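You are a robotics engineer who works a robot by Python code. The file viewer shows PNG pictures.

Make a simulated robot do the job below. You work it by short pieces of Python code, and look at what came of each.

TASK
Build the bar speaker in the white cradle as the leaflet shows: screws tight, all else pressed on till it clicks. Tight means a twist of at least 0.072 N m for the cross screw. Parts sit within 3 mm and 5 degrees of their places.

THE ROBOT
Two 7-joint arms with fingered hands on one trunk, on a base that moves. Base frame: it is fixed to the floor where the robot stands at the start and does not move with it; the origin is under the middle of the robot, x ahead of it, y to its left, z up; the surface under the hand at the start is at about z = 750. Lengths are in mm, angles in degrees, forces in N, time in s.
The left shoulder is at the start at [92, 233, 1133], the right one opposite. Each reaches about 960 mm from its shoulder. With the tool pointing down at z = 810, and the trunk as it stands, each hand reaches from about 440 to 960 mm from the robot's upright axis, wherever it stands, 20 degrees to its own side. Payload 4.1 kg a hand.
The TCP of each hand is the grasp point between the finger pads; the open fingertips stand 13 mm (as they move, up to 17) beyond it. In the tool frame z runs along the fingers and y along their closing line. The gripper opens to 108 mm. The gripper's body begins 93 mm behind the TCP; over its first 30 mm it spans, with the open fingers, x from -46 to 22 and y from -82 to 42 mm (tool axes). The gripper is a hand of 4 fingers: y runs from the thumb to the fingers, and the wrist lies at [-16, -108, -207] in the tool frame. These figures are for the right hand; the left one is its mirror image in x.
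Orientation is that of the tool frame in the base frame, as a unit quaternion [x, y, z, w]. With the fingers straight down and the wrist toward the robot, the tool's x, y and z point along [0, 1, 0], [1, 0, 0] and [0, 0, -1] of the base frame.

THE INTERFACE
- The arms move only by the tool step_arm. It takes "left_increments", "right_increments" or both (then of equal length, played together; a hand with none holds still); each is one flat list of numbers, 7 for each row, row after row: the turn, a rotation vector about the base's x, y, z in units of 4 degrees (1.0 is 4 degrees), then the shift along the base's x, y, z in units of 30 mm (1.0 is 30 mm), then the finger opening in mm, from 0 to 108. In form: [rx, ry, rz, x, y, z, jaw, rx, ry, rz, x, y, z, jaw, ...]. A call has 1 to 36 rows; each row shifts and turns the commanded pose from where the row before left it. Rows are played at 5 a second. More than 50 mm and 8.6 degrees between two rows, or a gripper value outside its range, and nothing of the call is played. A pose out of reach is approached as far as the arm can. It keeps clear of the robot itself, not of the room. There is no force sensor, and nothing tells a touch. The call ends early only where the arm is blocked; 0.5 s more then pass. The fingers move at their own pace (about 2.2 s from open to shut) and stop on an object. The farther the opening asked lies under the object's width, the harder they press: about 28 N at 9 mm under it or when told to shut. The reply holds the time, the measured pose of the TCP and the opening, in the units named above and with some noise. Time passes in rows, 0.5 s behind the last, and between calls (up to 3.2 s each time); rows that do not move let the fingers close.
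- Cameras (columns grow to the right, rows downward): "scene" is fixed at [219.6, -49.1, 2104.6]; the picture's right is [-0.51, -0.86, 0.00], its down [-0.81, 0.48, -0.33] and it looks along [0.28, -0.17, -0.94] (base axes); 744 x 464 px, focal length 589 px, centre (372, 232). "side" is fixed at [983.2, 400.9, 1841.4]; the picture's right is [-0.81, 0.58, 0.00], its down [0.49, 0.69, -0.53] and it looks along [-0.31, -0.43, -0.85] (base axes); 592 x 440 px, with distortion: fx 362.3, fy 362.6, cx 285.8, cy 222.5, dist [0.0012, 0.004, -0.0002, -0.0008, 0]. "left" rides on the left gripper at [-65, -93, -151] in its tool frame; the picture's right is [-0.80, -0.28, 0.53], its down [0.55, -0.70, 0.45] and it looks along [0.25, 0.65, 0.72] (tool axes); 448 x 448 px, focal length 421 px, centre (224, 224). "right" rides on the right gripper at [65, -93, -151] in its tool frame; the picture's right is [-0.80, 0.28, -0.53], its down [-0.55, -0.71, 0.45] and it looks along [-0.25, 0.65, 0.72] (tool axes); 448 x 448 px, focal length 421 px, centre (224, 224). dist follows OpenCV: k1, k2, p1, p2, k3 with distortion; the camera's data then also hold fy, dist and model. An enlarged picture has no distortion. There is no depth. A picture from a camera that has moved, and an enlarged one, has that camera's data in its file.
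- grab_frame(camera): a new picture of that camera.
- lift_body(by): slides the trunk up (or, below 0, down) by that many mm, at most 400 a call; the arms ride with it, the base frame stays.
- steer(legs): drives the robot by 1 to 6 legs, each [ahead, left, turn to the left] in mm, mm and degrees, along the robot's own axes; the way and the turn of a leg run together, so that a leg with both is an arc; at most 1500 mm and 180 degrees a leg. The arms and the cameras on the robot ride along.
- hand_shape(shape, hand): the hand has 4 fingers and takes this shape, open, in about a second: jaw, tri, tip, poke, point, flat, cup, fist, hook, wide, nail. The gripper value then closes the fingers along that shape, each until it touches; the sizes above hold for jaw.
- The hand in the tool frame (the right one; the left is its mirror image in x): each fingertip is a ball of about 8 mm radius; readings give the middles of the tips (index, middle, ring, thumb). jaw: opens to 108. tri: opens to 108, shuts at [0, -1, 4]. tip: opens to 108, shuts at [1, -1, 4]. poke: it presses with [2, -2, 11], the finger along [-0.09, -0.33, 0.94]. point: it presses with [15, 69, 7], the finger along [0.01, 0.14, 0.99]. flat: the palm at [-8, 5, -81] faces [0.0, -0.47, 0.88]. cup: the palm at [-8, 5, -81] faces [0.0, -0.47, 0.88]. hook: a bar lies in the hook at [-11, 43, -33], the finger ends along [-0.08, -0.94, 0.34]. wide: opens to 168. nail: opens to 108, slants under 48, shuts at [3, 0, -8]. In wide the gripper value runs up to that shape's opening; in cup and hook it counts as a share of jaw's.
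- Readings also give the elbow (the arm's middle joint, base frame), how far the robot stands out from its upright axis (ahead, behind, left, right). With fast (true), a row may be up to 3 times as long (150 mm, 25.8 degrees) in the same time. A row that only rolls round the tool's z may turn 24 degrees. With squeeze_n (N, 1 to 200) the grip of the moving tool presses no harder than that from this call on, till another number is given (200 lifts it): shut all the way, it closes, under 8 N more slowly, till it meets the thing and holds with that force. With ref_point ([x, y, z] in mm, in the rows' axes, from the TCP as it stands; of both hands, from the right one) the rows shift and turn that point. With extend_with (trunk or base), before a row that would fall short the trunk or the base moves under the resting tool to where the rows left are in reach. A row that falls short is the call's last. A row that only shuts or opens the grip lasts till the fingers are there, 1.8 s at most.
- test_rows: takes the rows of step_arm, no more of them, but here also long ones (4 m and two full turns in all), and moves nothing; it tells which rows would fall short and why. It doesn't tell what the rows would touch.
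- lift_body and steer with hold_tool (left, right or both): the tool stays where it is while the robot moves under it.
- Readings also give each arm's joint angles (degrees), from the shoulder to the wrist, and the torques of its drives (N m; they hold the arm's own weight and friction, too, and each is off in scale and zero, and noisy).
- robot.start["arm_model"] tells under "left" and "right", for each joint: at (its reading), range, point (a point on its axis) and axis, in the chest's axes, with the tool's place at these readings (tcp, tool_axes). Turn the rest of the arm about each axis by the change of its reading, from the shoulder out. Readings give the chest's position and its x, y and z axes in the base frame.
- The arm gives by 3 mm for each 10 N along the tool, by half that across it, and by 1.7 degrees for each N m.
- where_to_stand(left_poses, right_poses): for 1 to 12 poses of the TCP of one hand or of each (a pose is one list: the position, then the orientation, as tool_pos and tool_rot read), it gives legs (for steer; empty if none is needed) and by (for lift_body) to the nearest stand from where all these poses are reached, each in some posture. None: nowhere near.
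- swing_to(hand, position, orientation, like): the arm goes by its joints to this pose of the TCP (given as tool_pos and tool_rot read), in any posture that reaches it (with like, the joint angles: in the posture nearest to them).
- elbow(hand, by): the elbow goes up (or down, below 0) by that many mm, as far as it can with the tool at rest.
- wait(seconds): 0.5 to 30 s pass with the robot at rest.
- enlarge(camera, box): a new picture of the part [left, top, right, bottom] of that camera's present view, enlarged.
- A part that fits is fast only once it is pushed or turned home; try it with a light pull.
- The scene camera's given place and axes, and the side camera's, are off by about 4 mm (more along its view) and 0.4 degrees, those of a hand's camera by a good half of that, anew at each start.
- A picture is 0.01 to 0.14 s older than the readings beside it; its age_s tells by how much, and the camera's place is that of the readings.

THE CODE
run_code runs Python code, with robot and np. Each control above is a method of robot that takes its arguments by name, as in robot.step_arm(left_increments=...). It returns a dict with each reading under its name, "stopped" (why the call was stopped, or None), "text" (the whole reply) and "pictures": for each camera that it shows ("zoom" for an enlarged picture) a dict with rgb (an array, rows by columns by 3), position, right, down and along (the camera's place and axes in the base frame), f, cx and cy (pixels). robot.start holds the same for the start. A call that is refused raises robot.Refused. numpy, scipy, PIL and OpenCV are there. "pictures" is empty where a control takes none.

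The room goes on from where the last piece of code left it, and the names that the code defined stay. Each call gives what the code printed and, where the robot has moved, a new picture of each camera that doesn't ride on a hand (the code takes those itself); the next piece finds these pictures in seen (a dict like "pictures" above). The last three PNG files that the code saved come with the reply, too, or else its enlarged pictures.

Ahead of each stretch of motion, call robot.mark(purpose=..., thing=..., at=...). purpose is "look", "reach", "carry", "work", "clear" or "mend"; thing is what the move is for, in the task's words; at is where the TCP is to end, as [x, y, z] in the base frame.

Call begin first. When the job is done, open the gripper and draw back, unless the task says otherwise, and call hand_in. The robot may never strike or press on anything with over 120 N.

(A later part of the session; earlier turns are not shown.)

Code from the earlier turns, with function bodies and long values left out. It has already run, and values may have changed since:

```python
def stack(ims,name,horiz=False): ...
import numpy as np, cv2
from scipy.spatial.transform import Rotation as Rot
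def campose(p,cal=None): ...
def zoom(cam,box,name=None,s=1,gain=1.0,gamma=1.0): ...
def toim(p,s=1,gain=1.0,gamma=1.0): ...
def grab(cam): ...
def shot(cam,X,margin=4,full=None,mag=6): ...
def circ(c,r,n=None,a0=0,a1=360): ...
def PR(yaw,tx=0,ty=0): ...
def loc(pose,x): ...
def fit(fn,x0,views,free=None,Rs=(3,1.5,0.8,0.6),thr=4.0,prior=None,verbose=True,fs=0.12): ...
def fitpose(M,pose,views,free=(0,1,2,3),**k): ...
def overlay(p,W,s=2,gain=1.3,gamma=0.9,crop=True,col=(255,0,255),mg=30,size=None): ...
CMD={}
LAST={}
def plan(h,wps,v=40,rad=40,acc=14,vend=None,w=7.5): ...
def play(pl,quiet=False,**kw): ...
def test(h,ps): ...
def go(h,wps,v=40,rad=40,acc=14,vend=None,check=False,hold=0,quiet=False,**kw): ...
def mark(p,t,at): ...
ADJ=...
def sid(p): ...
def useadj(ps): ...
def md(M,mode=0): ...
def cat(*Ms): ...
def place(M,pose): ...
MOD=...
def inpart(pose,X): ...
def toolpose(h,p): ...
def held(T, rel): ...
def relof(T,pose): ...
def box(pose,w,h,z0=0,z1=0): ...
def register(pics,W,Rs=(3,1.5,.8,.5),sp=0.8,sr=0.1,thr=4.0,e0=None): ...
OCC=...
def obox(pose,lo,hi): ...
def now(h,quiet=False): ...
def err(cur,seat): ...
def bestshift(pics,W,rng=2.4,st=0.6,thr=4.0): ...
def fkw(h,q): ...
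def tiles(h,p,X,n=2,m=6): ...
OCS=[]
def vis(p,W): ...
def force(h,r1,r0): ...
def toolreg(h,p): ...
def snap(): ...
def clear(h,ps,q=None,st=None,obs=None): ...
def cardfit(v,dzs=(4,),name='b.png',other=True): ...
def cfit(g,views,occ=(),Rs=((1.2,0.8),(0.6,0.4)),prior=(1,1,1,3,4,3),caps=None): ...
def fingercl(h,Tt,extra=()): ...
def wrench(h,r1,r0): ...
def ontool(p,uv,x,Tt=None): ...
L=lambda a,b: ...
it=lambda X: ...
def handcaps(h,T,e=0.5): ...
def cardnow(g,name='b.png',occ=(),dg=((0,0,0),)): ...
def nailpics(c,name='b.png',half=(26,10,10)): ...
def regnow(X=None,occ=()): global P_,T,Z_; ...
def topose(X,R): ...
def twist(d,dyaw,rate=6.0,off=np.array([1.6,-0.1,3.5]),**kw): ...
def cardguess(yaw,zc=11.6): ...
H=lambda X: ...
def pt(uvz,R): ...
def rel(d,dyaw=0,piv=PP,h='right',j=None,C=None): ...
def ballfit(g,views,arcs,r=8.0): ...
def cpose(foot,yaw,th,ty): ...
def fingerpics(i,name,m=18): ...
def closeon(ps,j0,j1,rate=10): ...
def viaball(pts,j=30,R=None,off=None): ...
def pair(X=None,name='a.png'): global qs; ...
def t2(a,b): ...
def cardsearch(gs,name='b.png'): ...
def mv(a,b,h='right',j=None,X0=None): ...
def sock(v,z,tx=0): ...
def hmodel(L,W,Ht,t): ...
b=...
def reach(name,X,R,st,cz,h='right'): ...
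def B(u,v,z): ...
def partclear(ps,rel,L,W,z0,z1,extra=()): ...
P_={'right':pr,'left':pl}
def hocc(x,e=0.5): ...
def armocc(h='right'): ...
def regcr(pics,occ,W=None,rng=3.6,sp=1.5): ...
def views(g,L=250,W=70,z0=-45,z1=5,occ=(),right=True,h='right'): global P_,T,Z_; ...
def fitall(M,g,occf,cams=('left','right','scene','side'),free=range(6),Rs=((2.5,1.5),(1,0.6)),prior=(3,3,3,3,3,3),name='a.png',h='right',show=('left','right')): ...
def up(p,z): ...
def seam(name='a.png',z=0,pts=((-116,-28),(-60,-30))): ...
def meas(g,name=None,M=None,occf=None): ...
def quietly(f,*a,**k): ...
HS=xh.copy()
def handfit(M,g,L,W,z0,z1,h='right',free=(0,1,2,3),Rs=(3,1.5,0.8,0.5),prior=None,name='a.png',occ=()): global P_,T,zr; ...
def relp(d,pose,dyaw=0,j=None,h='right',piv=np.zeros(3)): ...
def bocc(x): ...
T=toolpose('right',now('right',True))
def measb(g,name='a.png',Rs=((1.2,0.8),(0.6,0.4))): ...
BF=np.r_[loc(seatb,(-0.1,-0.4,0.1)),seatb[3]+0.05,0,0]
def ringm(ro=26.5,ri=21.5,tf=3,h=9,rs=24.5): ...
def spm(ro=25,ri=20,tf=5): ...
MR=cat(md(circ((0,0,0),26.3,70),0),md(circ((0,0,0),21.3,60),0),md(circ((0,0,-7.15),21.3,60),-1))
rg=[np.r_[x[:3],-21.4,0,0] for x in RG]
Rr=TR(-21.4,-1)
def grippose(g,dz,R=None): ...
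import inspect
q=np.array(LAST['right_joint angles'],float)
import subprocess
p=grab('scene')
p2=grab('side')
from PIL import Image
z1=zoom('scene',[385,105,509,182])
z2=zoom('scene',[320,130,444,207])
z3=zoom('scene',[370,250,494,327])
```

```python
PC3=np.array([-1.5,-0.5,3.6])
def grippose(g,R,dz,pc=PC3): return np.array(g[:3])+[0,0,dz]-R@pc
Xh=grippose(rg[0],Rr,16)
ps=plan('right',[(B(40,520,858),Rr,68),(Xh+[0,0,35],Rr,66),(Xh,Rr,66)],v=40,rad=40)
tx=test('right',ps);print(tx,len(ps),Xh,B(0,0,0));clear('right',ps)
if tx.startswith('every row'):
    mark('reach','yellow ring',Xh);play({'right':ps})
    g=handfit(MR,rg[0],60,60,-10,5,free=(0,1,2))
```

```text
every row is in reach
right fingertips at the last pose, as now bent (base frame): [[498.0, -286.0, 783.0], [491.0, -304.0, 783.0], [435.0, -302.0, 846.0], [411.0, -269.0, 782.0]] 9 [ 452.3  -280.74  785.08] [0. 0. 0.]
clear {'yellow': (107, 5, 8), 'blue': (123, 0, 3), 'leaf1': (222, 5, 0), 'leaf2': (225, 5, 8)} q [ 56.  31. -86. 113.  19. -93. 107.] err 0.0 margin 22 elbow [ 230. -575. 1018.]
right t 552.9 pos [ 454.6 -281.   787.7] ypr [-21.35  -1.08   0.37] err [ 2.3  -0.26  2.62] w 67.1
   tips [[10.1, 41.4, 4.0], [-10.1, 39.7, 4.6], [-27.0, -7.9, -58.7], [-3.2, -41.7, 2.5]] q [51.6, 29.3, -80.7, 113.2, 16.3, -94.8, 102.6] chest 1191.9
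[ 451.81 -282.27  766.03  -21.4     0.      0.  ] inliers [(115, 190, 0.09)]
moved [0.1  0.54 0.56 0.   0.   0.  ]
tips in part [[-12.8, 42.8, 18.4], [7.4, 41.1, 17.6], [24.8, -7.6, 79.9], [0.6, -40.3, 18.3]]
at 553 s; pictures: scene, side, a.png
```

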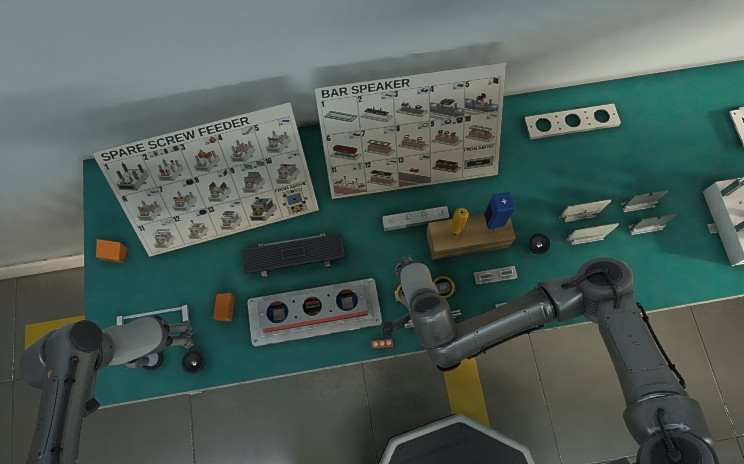

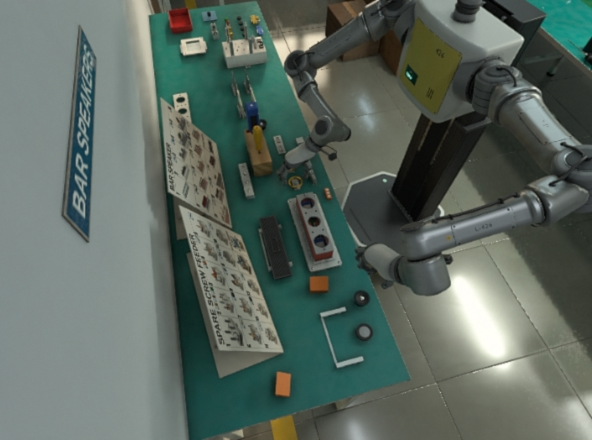

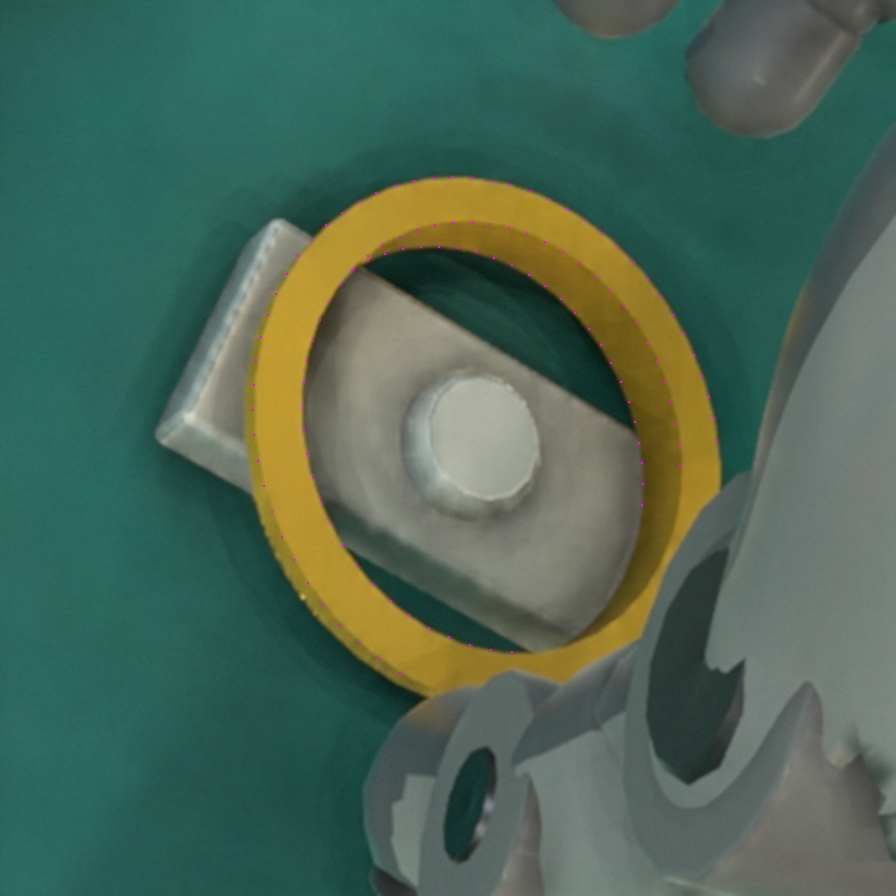

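```python
p=P_['right']
a=np.radians(215);c=loc(g,[26*np.cos(a),26*np.sin(a),-2])
z=shot('right',box(np.r_[c,g[3:]],14,14,-3,3),full=p)
W=np.vstack([place(md(circ((0,0,-t),26.3,120),0),g) for t in (0,2,4)])
stack([toim(z,2,1.6),overlay(z,W,s=2,crop=False,gain=1.6)],'a.png',True)
print(inpart(g,campose(p)[0]))
```

```text
[-67.79 -94.25 171.98]
at 553 s; pictures: a.png
```

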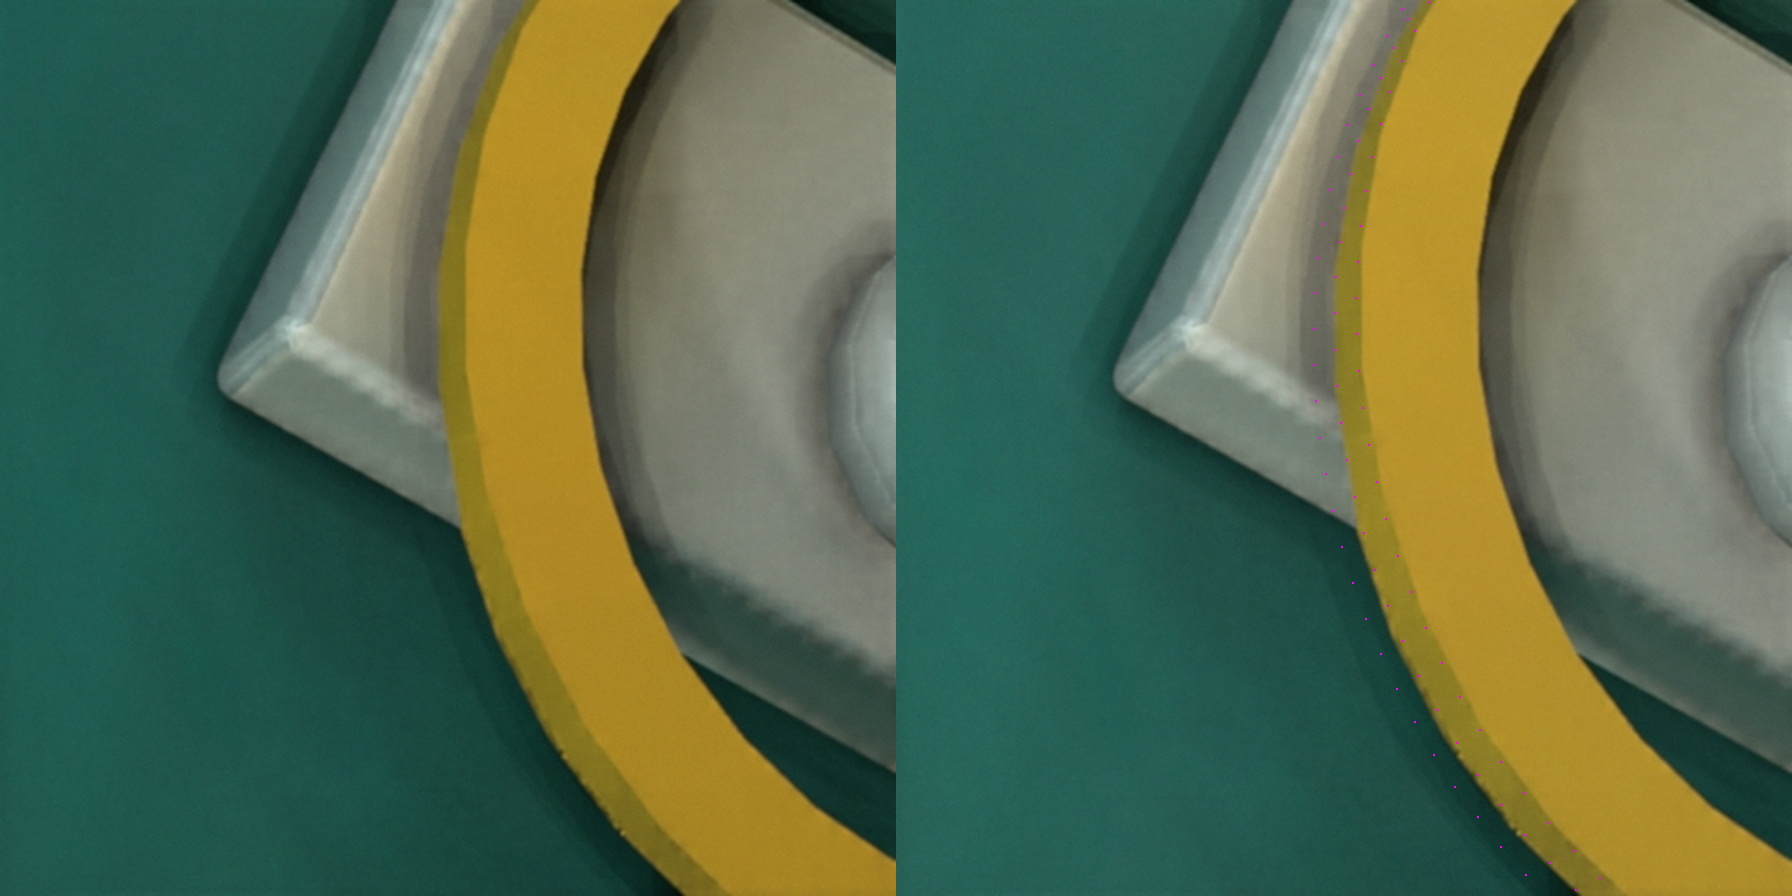

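```python
MR=cat(md(circ((0,0,0),26.2,70),0),md(circ((0,0,0),21.3,60),0),md(circ((0,0,-2),26.2,70),1),md(circ((0,0,-7),21.3,60),-1))
w=relp([2.2,-2.0,-19.3],g,j=60)
mark('reach','yellow ring',w[0])
go('right',[(w[0]+[0,0,8],w[1],62),w],v=10,rad=5,vend=3)
g=handfit(MR,g,60,60,-10,5,free=(0,1,2),Rs=(1.5,0.8,0.5))
```

```text
right t 553.9 pos [ 452.6 -280.8  767.5] ypr [-21.35  -1.08   0.37] err [2.96 1.26 1.72] w 59.2
   tips [[10.2, 36.3, 5.0], [-10.1, 37.6, 4.4], [-26.9, -8.1, -60.1], [-3.8, -38.3, 3.1]] q [50.5, 29.1, -82.6, 111.3, 14.6, -92.6, 103.6] chest 1194.8
[ 451.4  -282.43  765.2   -21.4     0.      0.  ] inliers [(110, 260, 0.1)]
moved [ 0.3  -0.33 -0.83  0.    0.    0.  ]
tips in part [[-10.8, 35.5, -2.4], [9.5, 36.8, -1.9], [26.7, -10.1, 61.6], [3.4, -39.1, -2.1]]
at 554 s; pictures: scene, side, a.png
```

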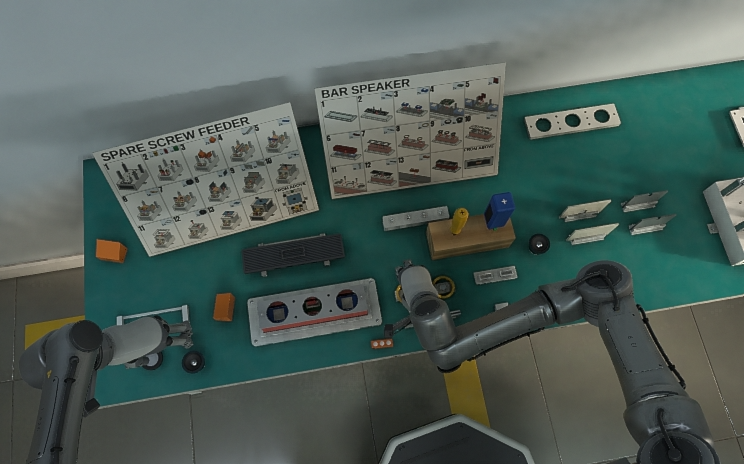

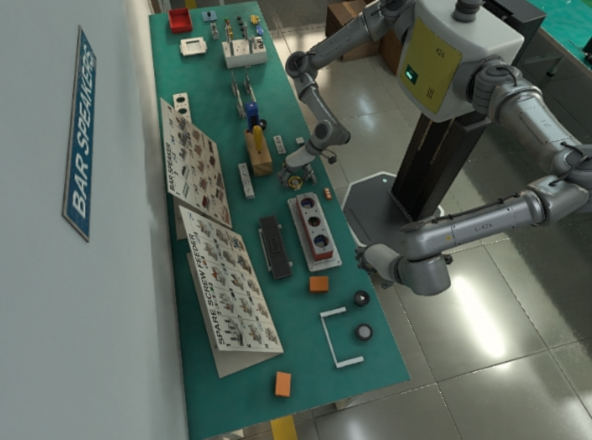

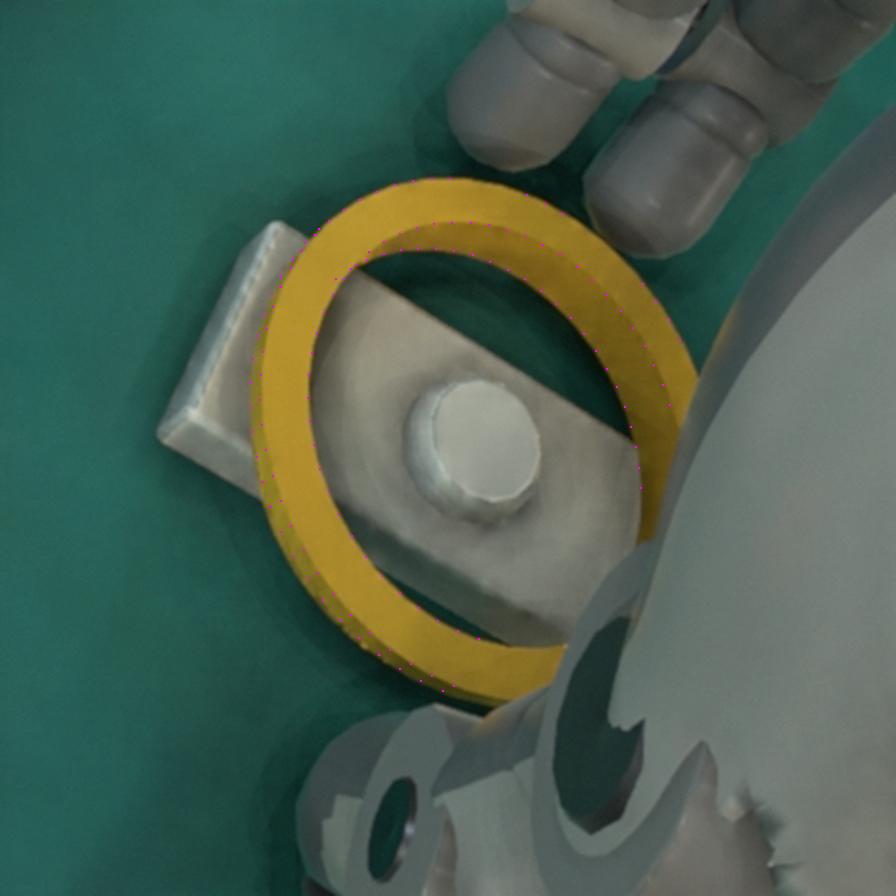

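```python
w=relp([0,0,0.5],g,j=30)
play({'right':[w]*3},squeeze_n=2.5)
print(LAST['right_gripper_width'])
g1=handfit(MR,g,60,60,-10,5,free=(0,1,2,4,5),Rs=(1.5,0.8,0.5))
```

```text
right t 555.1 pos [ 452.5 -280.8  767.5] ypr [-21.35  -1.08   0.37] err [2.86 1.26 1.22] w 47.7
   tips [[8.7, 30.4, 4.0], [-10.6, 31.4, 3.4], [-26.7, -6.8, -64.4], [-2.4, -32.7, 2.9]] q [50.5, 29.1, -82.6, 111.3, 14.6, -92.6, 103.6] chest 1194.8
47.7
[ 450.82 -281.57  766.42  -21.4    -0.82    1.37] inliers [(93, 260, 0.07)]
moved [-0.59 -0.85  1.22  0.   -0.82  1.37]
tips in part [[-8.5, 30.4, -2.6], [10.8, 31.5, -1.6], [25.7, -9.0, 65.2], [2.7, -32.6, -3.4]]
at 555 s; pictures: scene, side, a.png
```

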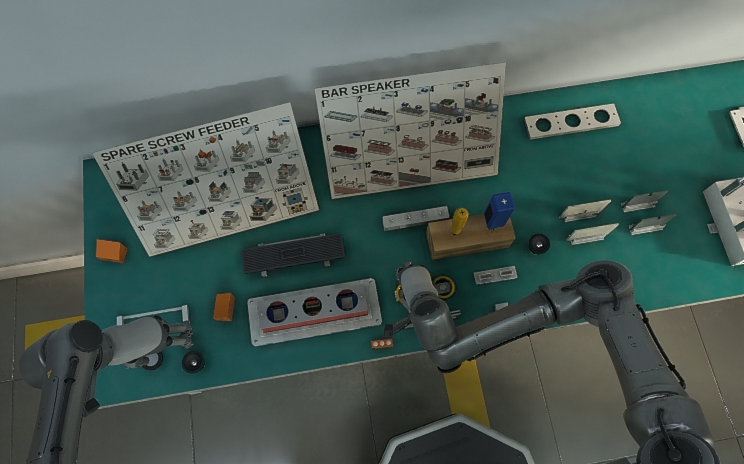

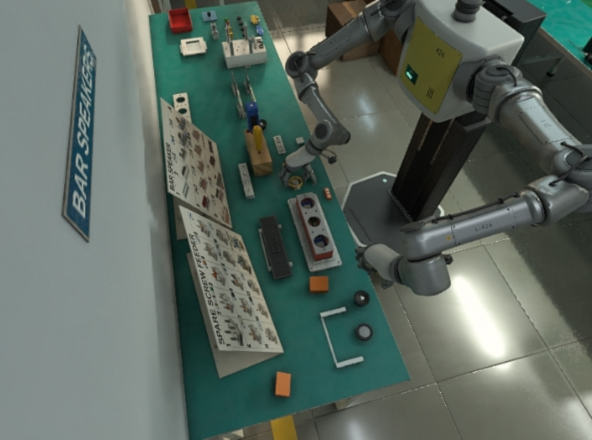

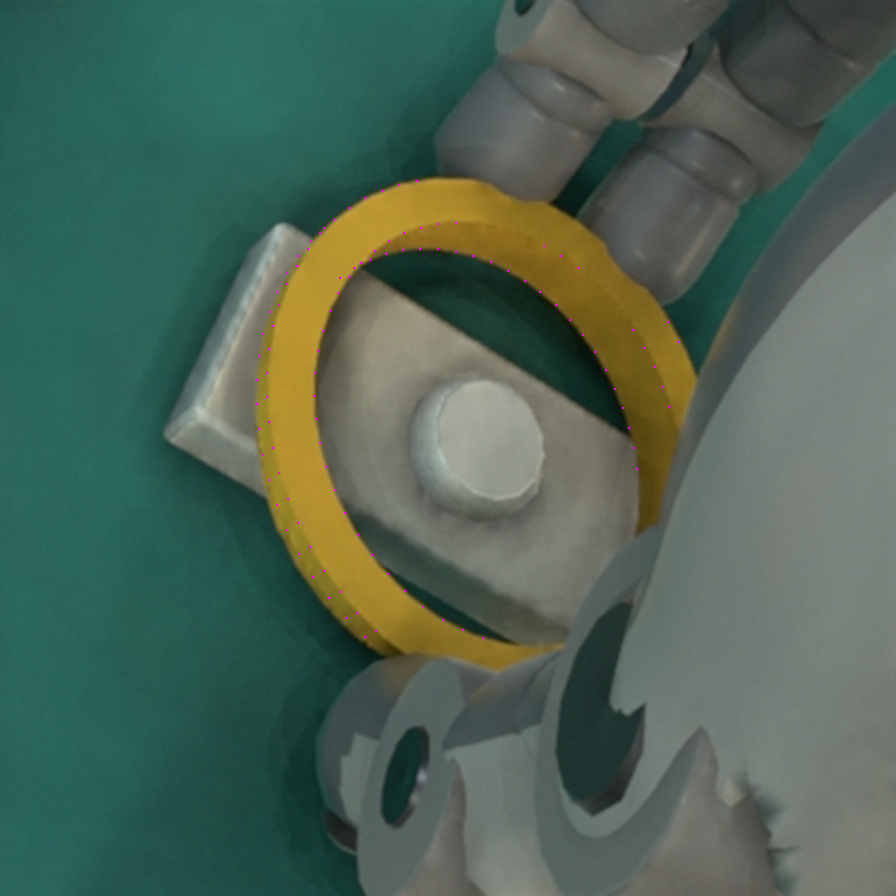

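```python
relr=relof(T,g1)
hole=[np.r_[loc(BF,[u,0,2.0]),-21.4,0,0] for u in (-78,78)]
tg=up(hole[0],11)
w=mv(np.r_[g1[:4],0,0],tg)
X=CMD['right'][0]
ps=plan('right',[(X+[0,0,25],None,None),(np.r_[X[:2]+0.25*(w[0]-X)[:2],w[0][2]+22],w[1],None),(w[0]+[0,0,20],w[1],None),w],v=40,rad=30,vend=4)
tx=test('right',ps);print(tx,len(ps))
if tx.startswith('every row'):
    mark('carry','yellow ring',w[0]);play({'right':ps})
    g=handfit(MR,held(toolpose('right',now('right',True)),relr),60,60,-10,5,free=(0,1,2,4,5),Rs=(2,1.2,0.8,0.5))
```

```text
every row is in reach
right fingertips at the last pose, as now bent (base frame): [[588.0, -6.0, 829.0], [581.0, -23.0, 829.0], [538.0, -25.0, 896.0], [524.0, 6.0, 829.0]] 13
right t 558.1 pos [556.9  -1.5 830.3] ypr [-21.35  -1.08   0.37] err [ 2.76  2.26 -0.73] w 47.1
   tips [[9.4, 31.2, 4.2], [-10.6, 31.4, 3.4], [-27.2, -7.0, -65.0], [-2.4, -32.7, 2.9]] q [82.1, -9.7, -91.1, 64.8, 44.0, -82.3, 110.2] chest 1192.3
[555.18  -1.95 831.67 -21.35  -0.11   1.03] inliers [(87, 260, 0.07)]
moved [ 0.05  0.15 -0.92  0.   -0.11  1.03]
tips in part [[-9.3, 31.1, -2.2], [10.7, 31.3, -1.2], [26.7, -8.4, 66.6], [2.6, -32.8, -2.1]]
at 558 s; pictures: scene, side, a.png
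```

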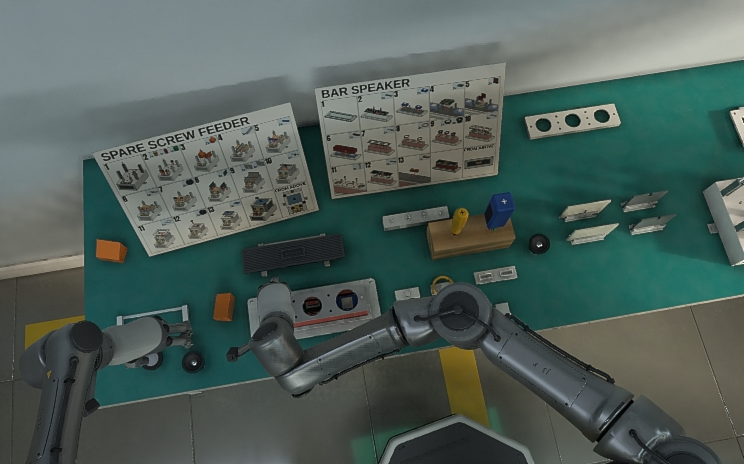

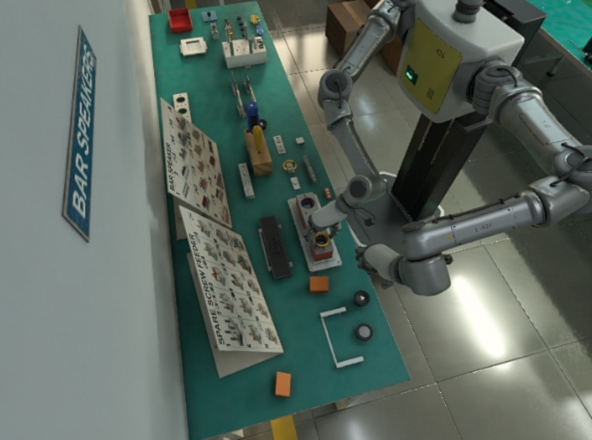

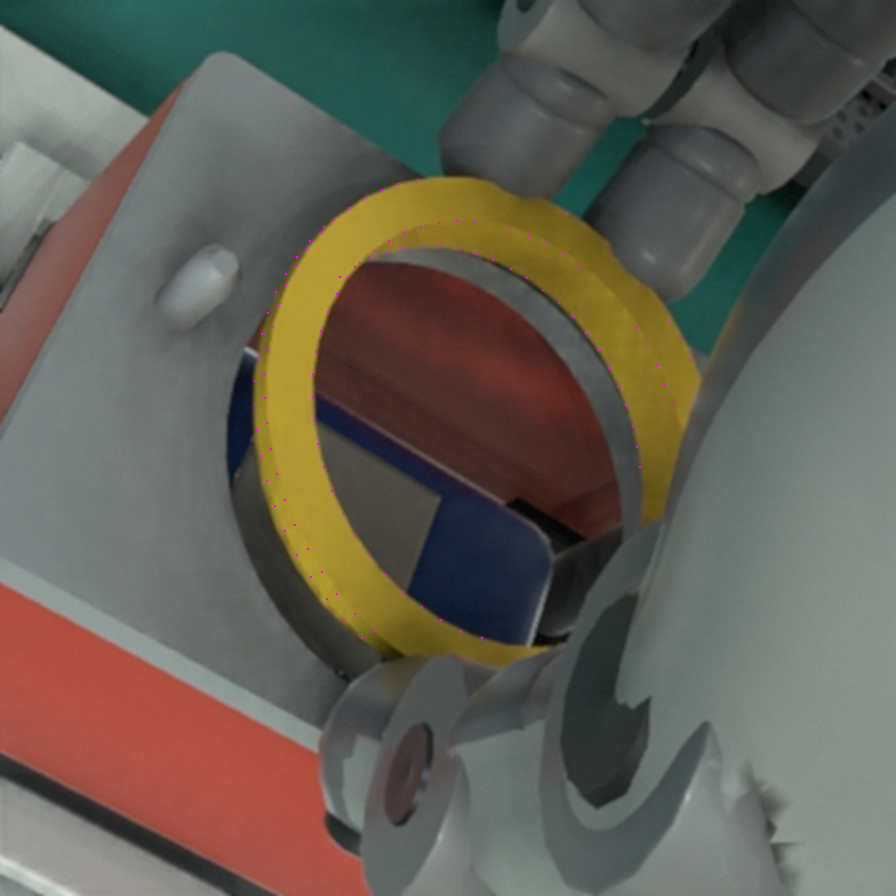

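```python
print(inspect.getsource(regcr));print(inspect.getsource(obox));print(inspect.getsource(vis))
def ringocc(g,ro=26.2,ri=21.3,h=7):
    o=[]
    for a in range(0,360,20):
        p=np.array(g,float).copy();R=PR(*g[3:6])@Rot.from_euler('z',a,degrees=True).as_matrix()
        o.append(obox(topose(np.array(g[:3]),R),(-4.7,ri,-h),(4.7,ro,0)))
    return o
def regpart(pics,M,pose,occ,Rs=(1.5,0.8,0.5),pr=(0.15,0.15,0.15,2,2,2)):
    """tweak the hand pictures so that the model M lies at pose"""
    OCC[:]=list(occ);x=fitpose(M,pose,[pics[:-1]],range(6),Rs=Rs,prior=np.array(pr)[[3,4,5,0,1,2]],verbose=False);OCC[:]=[];return x
quietly(views,g,70,70,-15,5,occ=hocc(HS)+[obox(BF,(-120,-30,-5),(120,30,0))]+ringocc(g))
b=fitall(MOD['baffle'],BF,lambda x:ringocc(g),Rs=((1.2,0.8),(0.6,0.4)),name='b.png');print('baffle',err(b,BF))
g=fitall(MR,g,lambda x:[],cams=('left','right'),free=(0,1,2,4,5),Rs=((1.5,1),(0.6,0.4)),name='a.png');print('ring',err(g,hole[0]),inpart(b,g[:3]))
```

```text
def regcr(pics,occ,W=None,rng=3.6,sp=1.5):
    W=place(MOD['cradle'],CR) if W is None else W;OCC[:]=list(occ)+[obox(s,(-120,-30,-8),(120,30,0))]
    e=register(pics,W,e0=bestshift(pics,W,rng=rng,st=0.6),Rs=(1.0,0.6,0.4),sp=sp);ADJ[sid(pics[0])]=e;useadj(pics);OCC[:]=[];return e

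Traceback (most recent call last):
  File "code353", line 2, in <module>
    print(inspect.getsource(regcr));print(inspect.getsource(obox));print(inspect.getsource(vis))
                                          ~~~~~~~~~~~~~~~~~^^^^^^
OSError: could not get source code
at 558 s; pictures: none, as the robot has not moved
```

```python
def ringocc(g,ro=26.2,ri=21.3,h=7):
    o=[]
    for a in range(0,360,20):
        R=PR(*g[3:6])@Rot.from_euler('z',a,degrees=True).as_matrix()
        o.append(obox(topose(np.array(g[:3]),R),(-4.7,ri,-h),(4.7,ro,0)))
    return o
def measr(g,k,M=None,occf=ringocc,name='a.png',free=(0,1,2,4,5),Rs=((1.5,1),(0.6,0.4))):
    global b
    M=MR if M is None else M
    quietly(views,g,70,70,-15,5,occ=hocc(HS)+[obox(BF,(-120,-30,-5),(120,30,0))]+occf(g))
    b=fitall(MOD['baffle'],BF,lambda x:occf(g),Rs=((1.2,0.8),(0.6,0.4)),name='b.png');print('baffle',err(b,BF))
    x=fitall(M,g,lambda x:[],cams=('left','right'),free=free,Rs=Rs,name=name);print('part in baffle',(inpart(b,x[:3])-[k,0,0]).round(2),'tilt',x[4:].round(2));return x
g=measr(g,-78)
```

```text
[('left', 126, 0.06), ('right', 17, 0.02), ('scene', 39, 0.12), ('side', 64, 0.14)]
baffle [ 0.23 -0.41  0.35 -0.08  0.34 -0.28]
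[('left', 120, 0.15), ('right', 71, 0.1)]
part in baffle [ 1.23  1.91 10.3 ] tilt [0.19 0.15]
at 558 s; pictures: b.png, a.png
```

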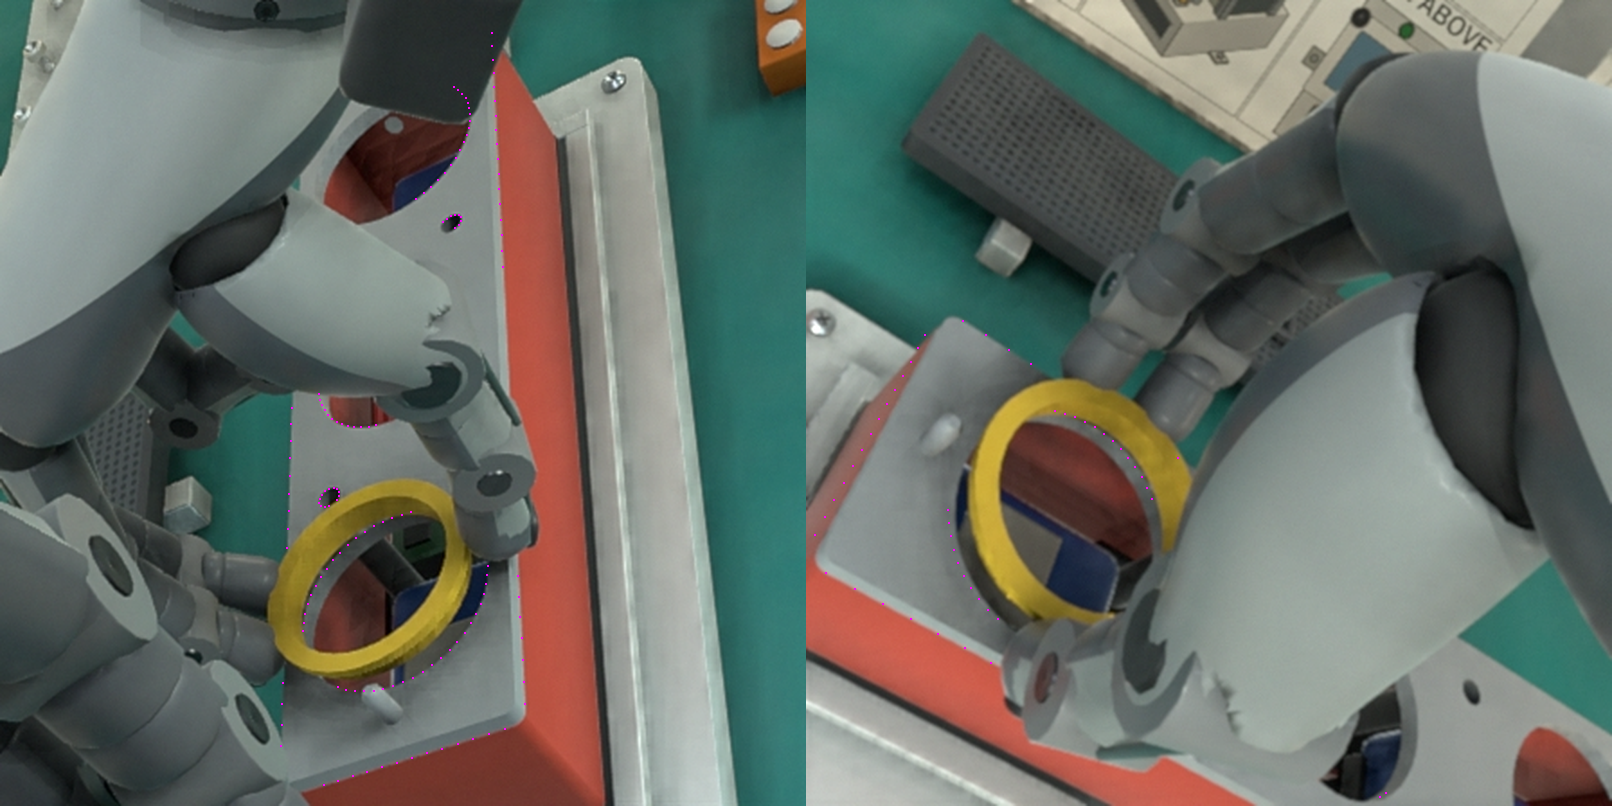

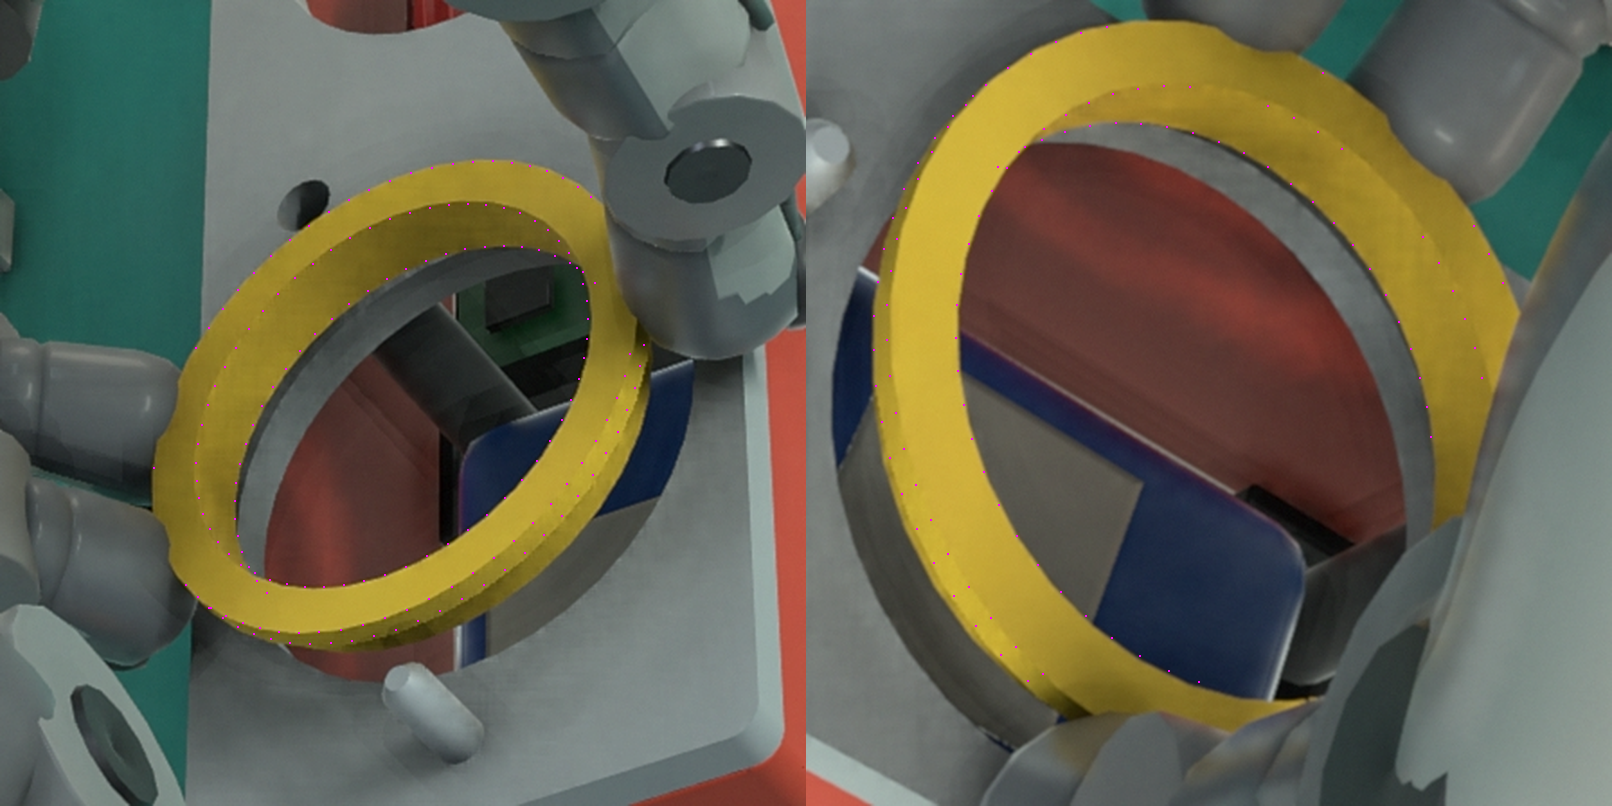

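```python
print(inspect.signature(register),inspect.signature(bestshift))
def viewsb(g,occ=(),L=70,W=70,z0=-15,z1=5,cams=('left','right'),Wm=None,h='right',rng=3.6,name='b.png'):
    global P_,T,Z_
    P_={c:now(c,True) for c in ('right','left')};T=toolpose(h,P_[h]);Z_={}
    X=np.vstack([box(g,L,W,z0,z1),box(BF,245,66,-8,8)]);Wm=place(MOD['baffle'],BF) if Wm is None else Wm;ims=[]
    for c in cams:
        Z_[c]=tiles(c,P_[c],X,3);pics=Z_[c]+[P_[c]];OCS[:]=handcaps(h,T,1)+armocc(h)[1:4];OCC[:]=list(occ)
        e=register(pics,Wm,e0=bestshift(pics,Wm,rng=rng,st=0.6),Rs=(1.0,0.6,0.4),sp=1.5);ADJ[sid(pics[0])]=e;useadj(pics)
        if name:ims.append(overlay(P_[c],Wm,s=1.8,crop=False))
    T=toolreg(h,P_[h]);Z_['fixed']=[None,None];OCS[:]=[];OCC[:]=[]
    if name:stack(ims,name,True)
def measr(g,k,M=None,occf=ringocc,name='a.png',free=(0,1,2,4,5),Rs=((2,1.2),(0.6,0.4)),nb=None,cams=('left','right')):
    M=MR if M is None else M
    viewsb(g,occf(g),name=nb,cams=cams)
    if len(cams)==1:Z_['left' if cams[0]=='right' else 'right']=None
    x=fitall(M,g,lambda x:[],cams=cams,free=free,Rs=Rs,name=name,show=cams);print('part in baffle',(inpart(BF,x[:3])-[k,0,0]).round(2),'tilt',x[4:].round(2));return x
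g=measr(g,-78,nb='b.png')
```

```text
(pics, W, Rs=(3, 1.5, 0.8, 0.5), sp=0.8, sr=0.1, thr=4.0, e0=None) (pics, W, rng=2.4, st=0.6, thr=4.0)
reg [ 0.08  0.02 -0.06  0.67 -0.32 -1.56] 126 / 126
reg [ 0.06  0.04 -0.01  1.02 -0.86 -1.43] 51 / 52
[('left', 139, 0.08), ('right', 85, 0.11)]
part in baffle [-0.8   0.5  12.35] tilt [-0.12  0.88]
at 558 s; pictures: b.png, a.png
```

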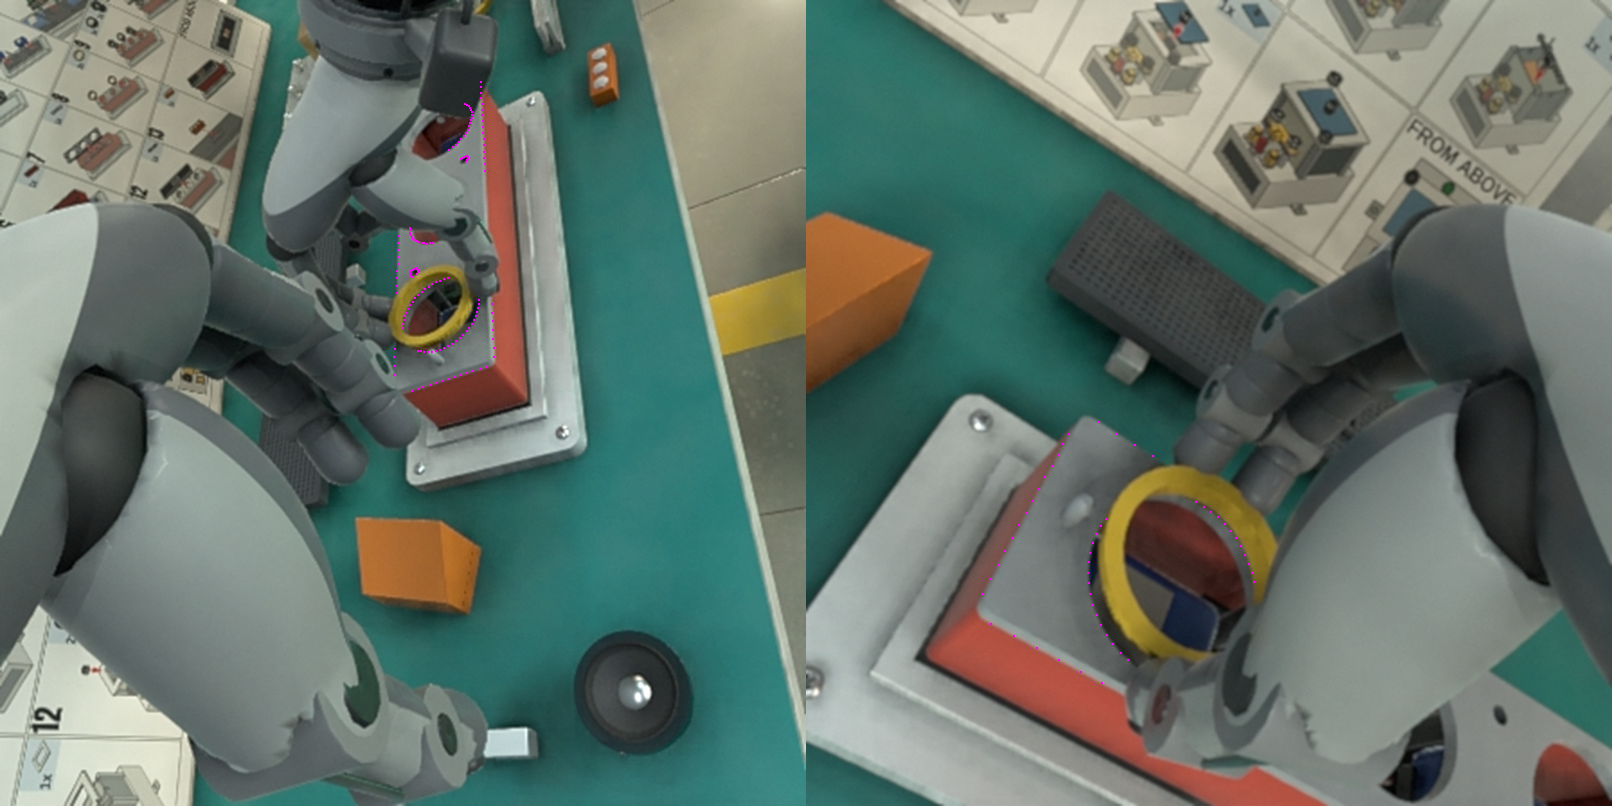

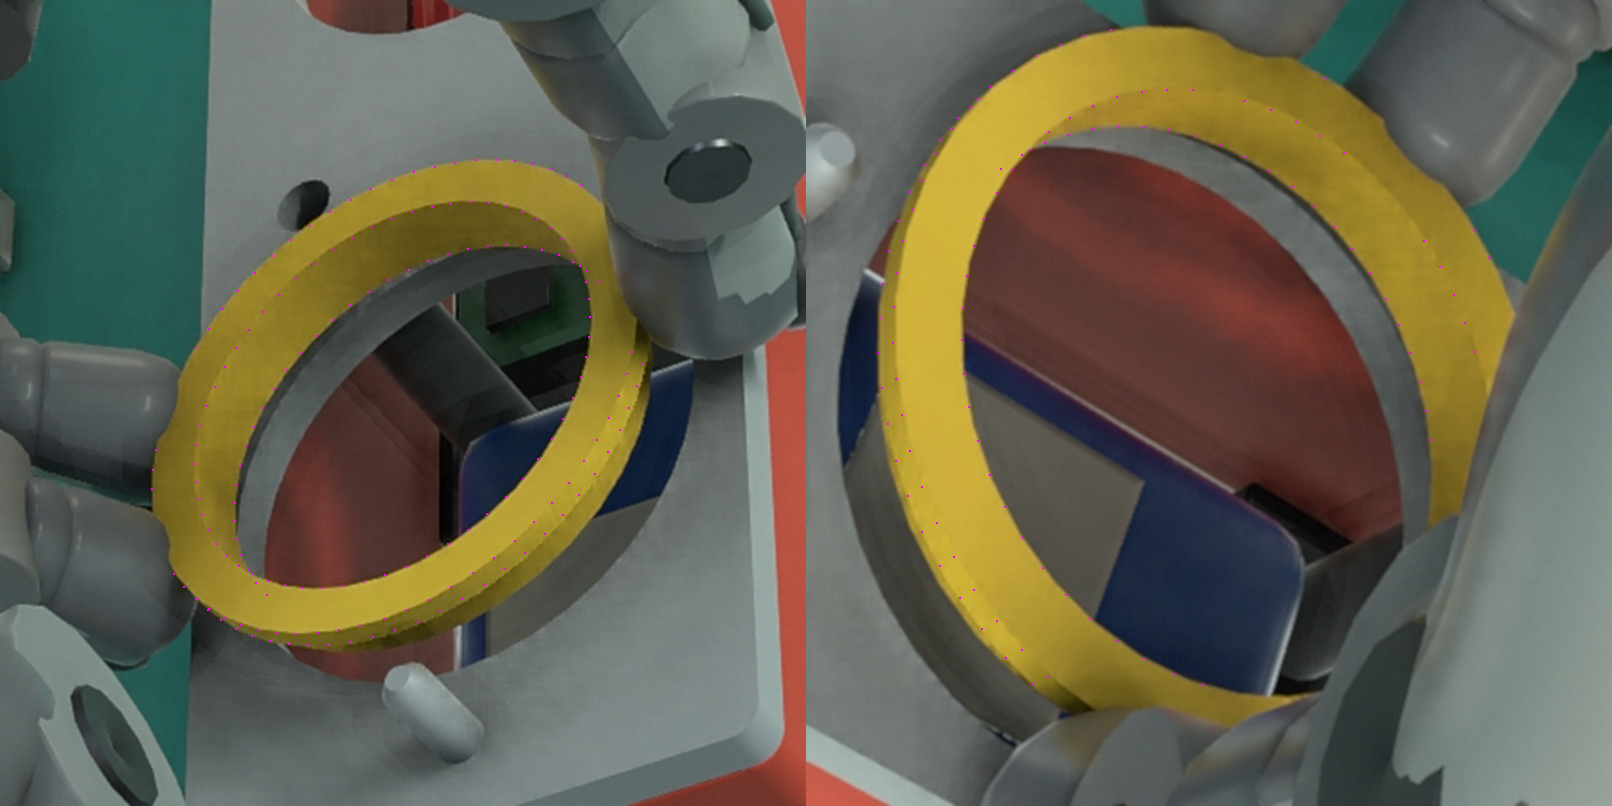

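```python
OCC[:]=[];OCS[:]=handcaps('right',T,1)
x,ms=fit(lambda x,i:place(md(circ((0,0,-7),x[0],50,195,300),0),g),[24.4],[Z_['left']],Rs=(0.8,0.5));OCS[:]=[]
r0=dict(LAST)
w=relp([0.8,-0.5,-3.2],g)
mark('carry','yellow ring',w[0])
go('right',[w],v=2,vend=1.5)
print(force('right',LAST,r0))
g=measr(g+np.r_[PR(g[3])@[0.8,-0.5,-3.2],0,0,0],-78)
```

```text
[24.17] inliers [(32, 50, 0.06)]
right t 559.0 pos [556.   -3.5 830.4] ypr [-21.29  -1.24   0.4 ] err [2.62 0.83 2.57] w 47.3
   tips [[9.0, 29.6, 4.1], [-9.8, 30.3, 4.3], [-27.2, -7.0, -65.0], [-2.4, -32.7, 2.9]] q [84.5, -9.3, -94.3, 65.4, 47.2, -80.3, 112.5] chest 1192.3
[-0.54  1.89 -5.32]
reg [ 0.09 -0.01 -0.08  0.64 -0.23 -1.31] 107 / 107
reg [ 0.01  0.03 -0.09 -0.25 -0.5  -0.34] 31 / 31
[('left', 146, 0.07), ('right', 73, 0.06)]
part in baffle [-0.11  0.77 10.62] tilt [ 0.52 -0.83]
at 559 s; pictures: scene, side, a.png
```

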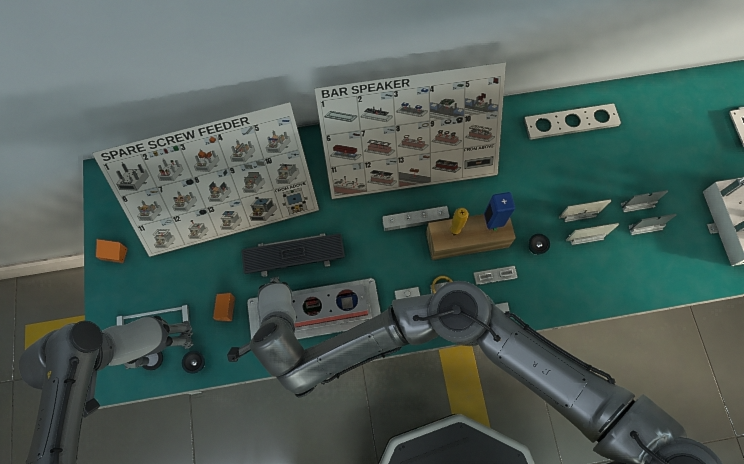

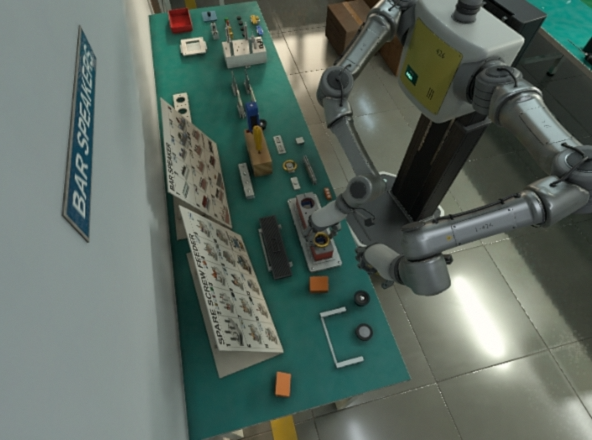

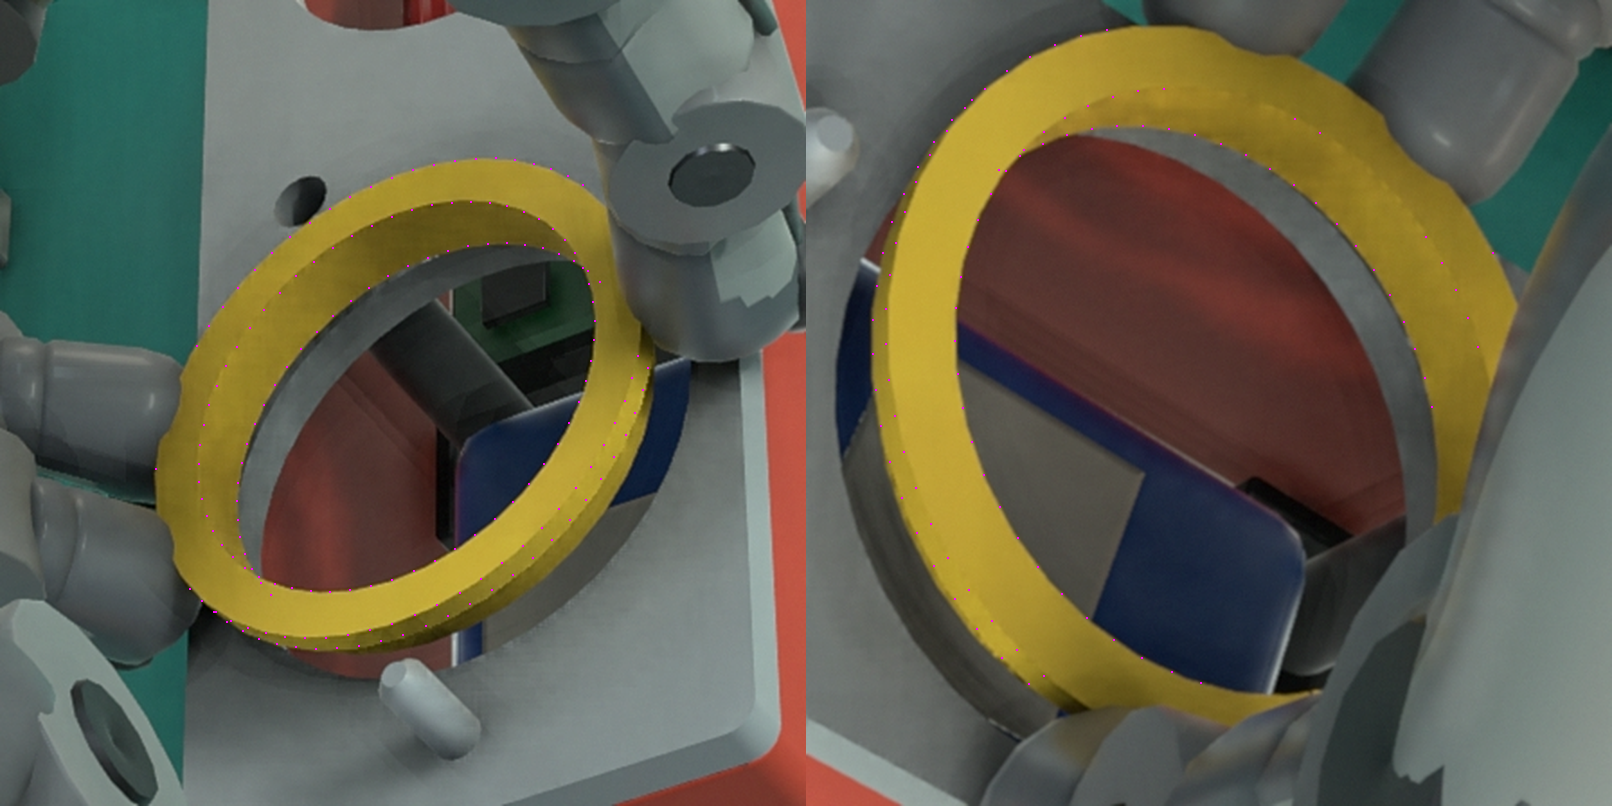

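```python
r1=dict(LAST)
w=relp([0.1,-0.8,1.2],g)
play({'right':[w]})
print(force('right',LAST,r0))
g=measr(g+np.r_[PR(g[3])@[0,-0.6,0.3],0,0,0],-78,nb='b.png')
```

```text
right t 559.7 pos [554.3  -2.2 829.7] ypr [-21.29  -1.24   0.4 ] err [1.7  1.93 0.67] w 47.4
   tips [[10.2, 30.7, 4.2], [-9.8, 31.5, 4.7], [-27.2, -7.0, -65.0], [-2.4, -32.7, 2.9]] q [85.6, -9.1, -95.7, 66.0, 48.8, -79.6, 113.6] chest 1191.2
[-0.49  1.91 -4.11]
reg [ 0.09 -0.   -0.08  0.98 -0.25 -1.31] 115 / 116
reg [ 0.    0.05  0.04  0.49  0.67 -0.55] 46 / 46
[('left', 140, 0.06), ('right', 79, 0.07)]
part in baffle [ 0.28  0.02 10.78] tilt [ 0.29 -0.29]
at 560 s; pictures: scene, side, b.png, a.png
```

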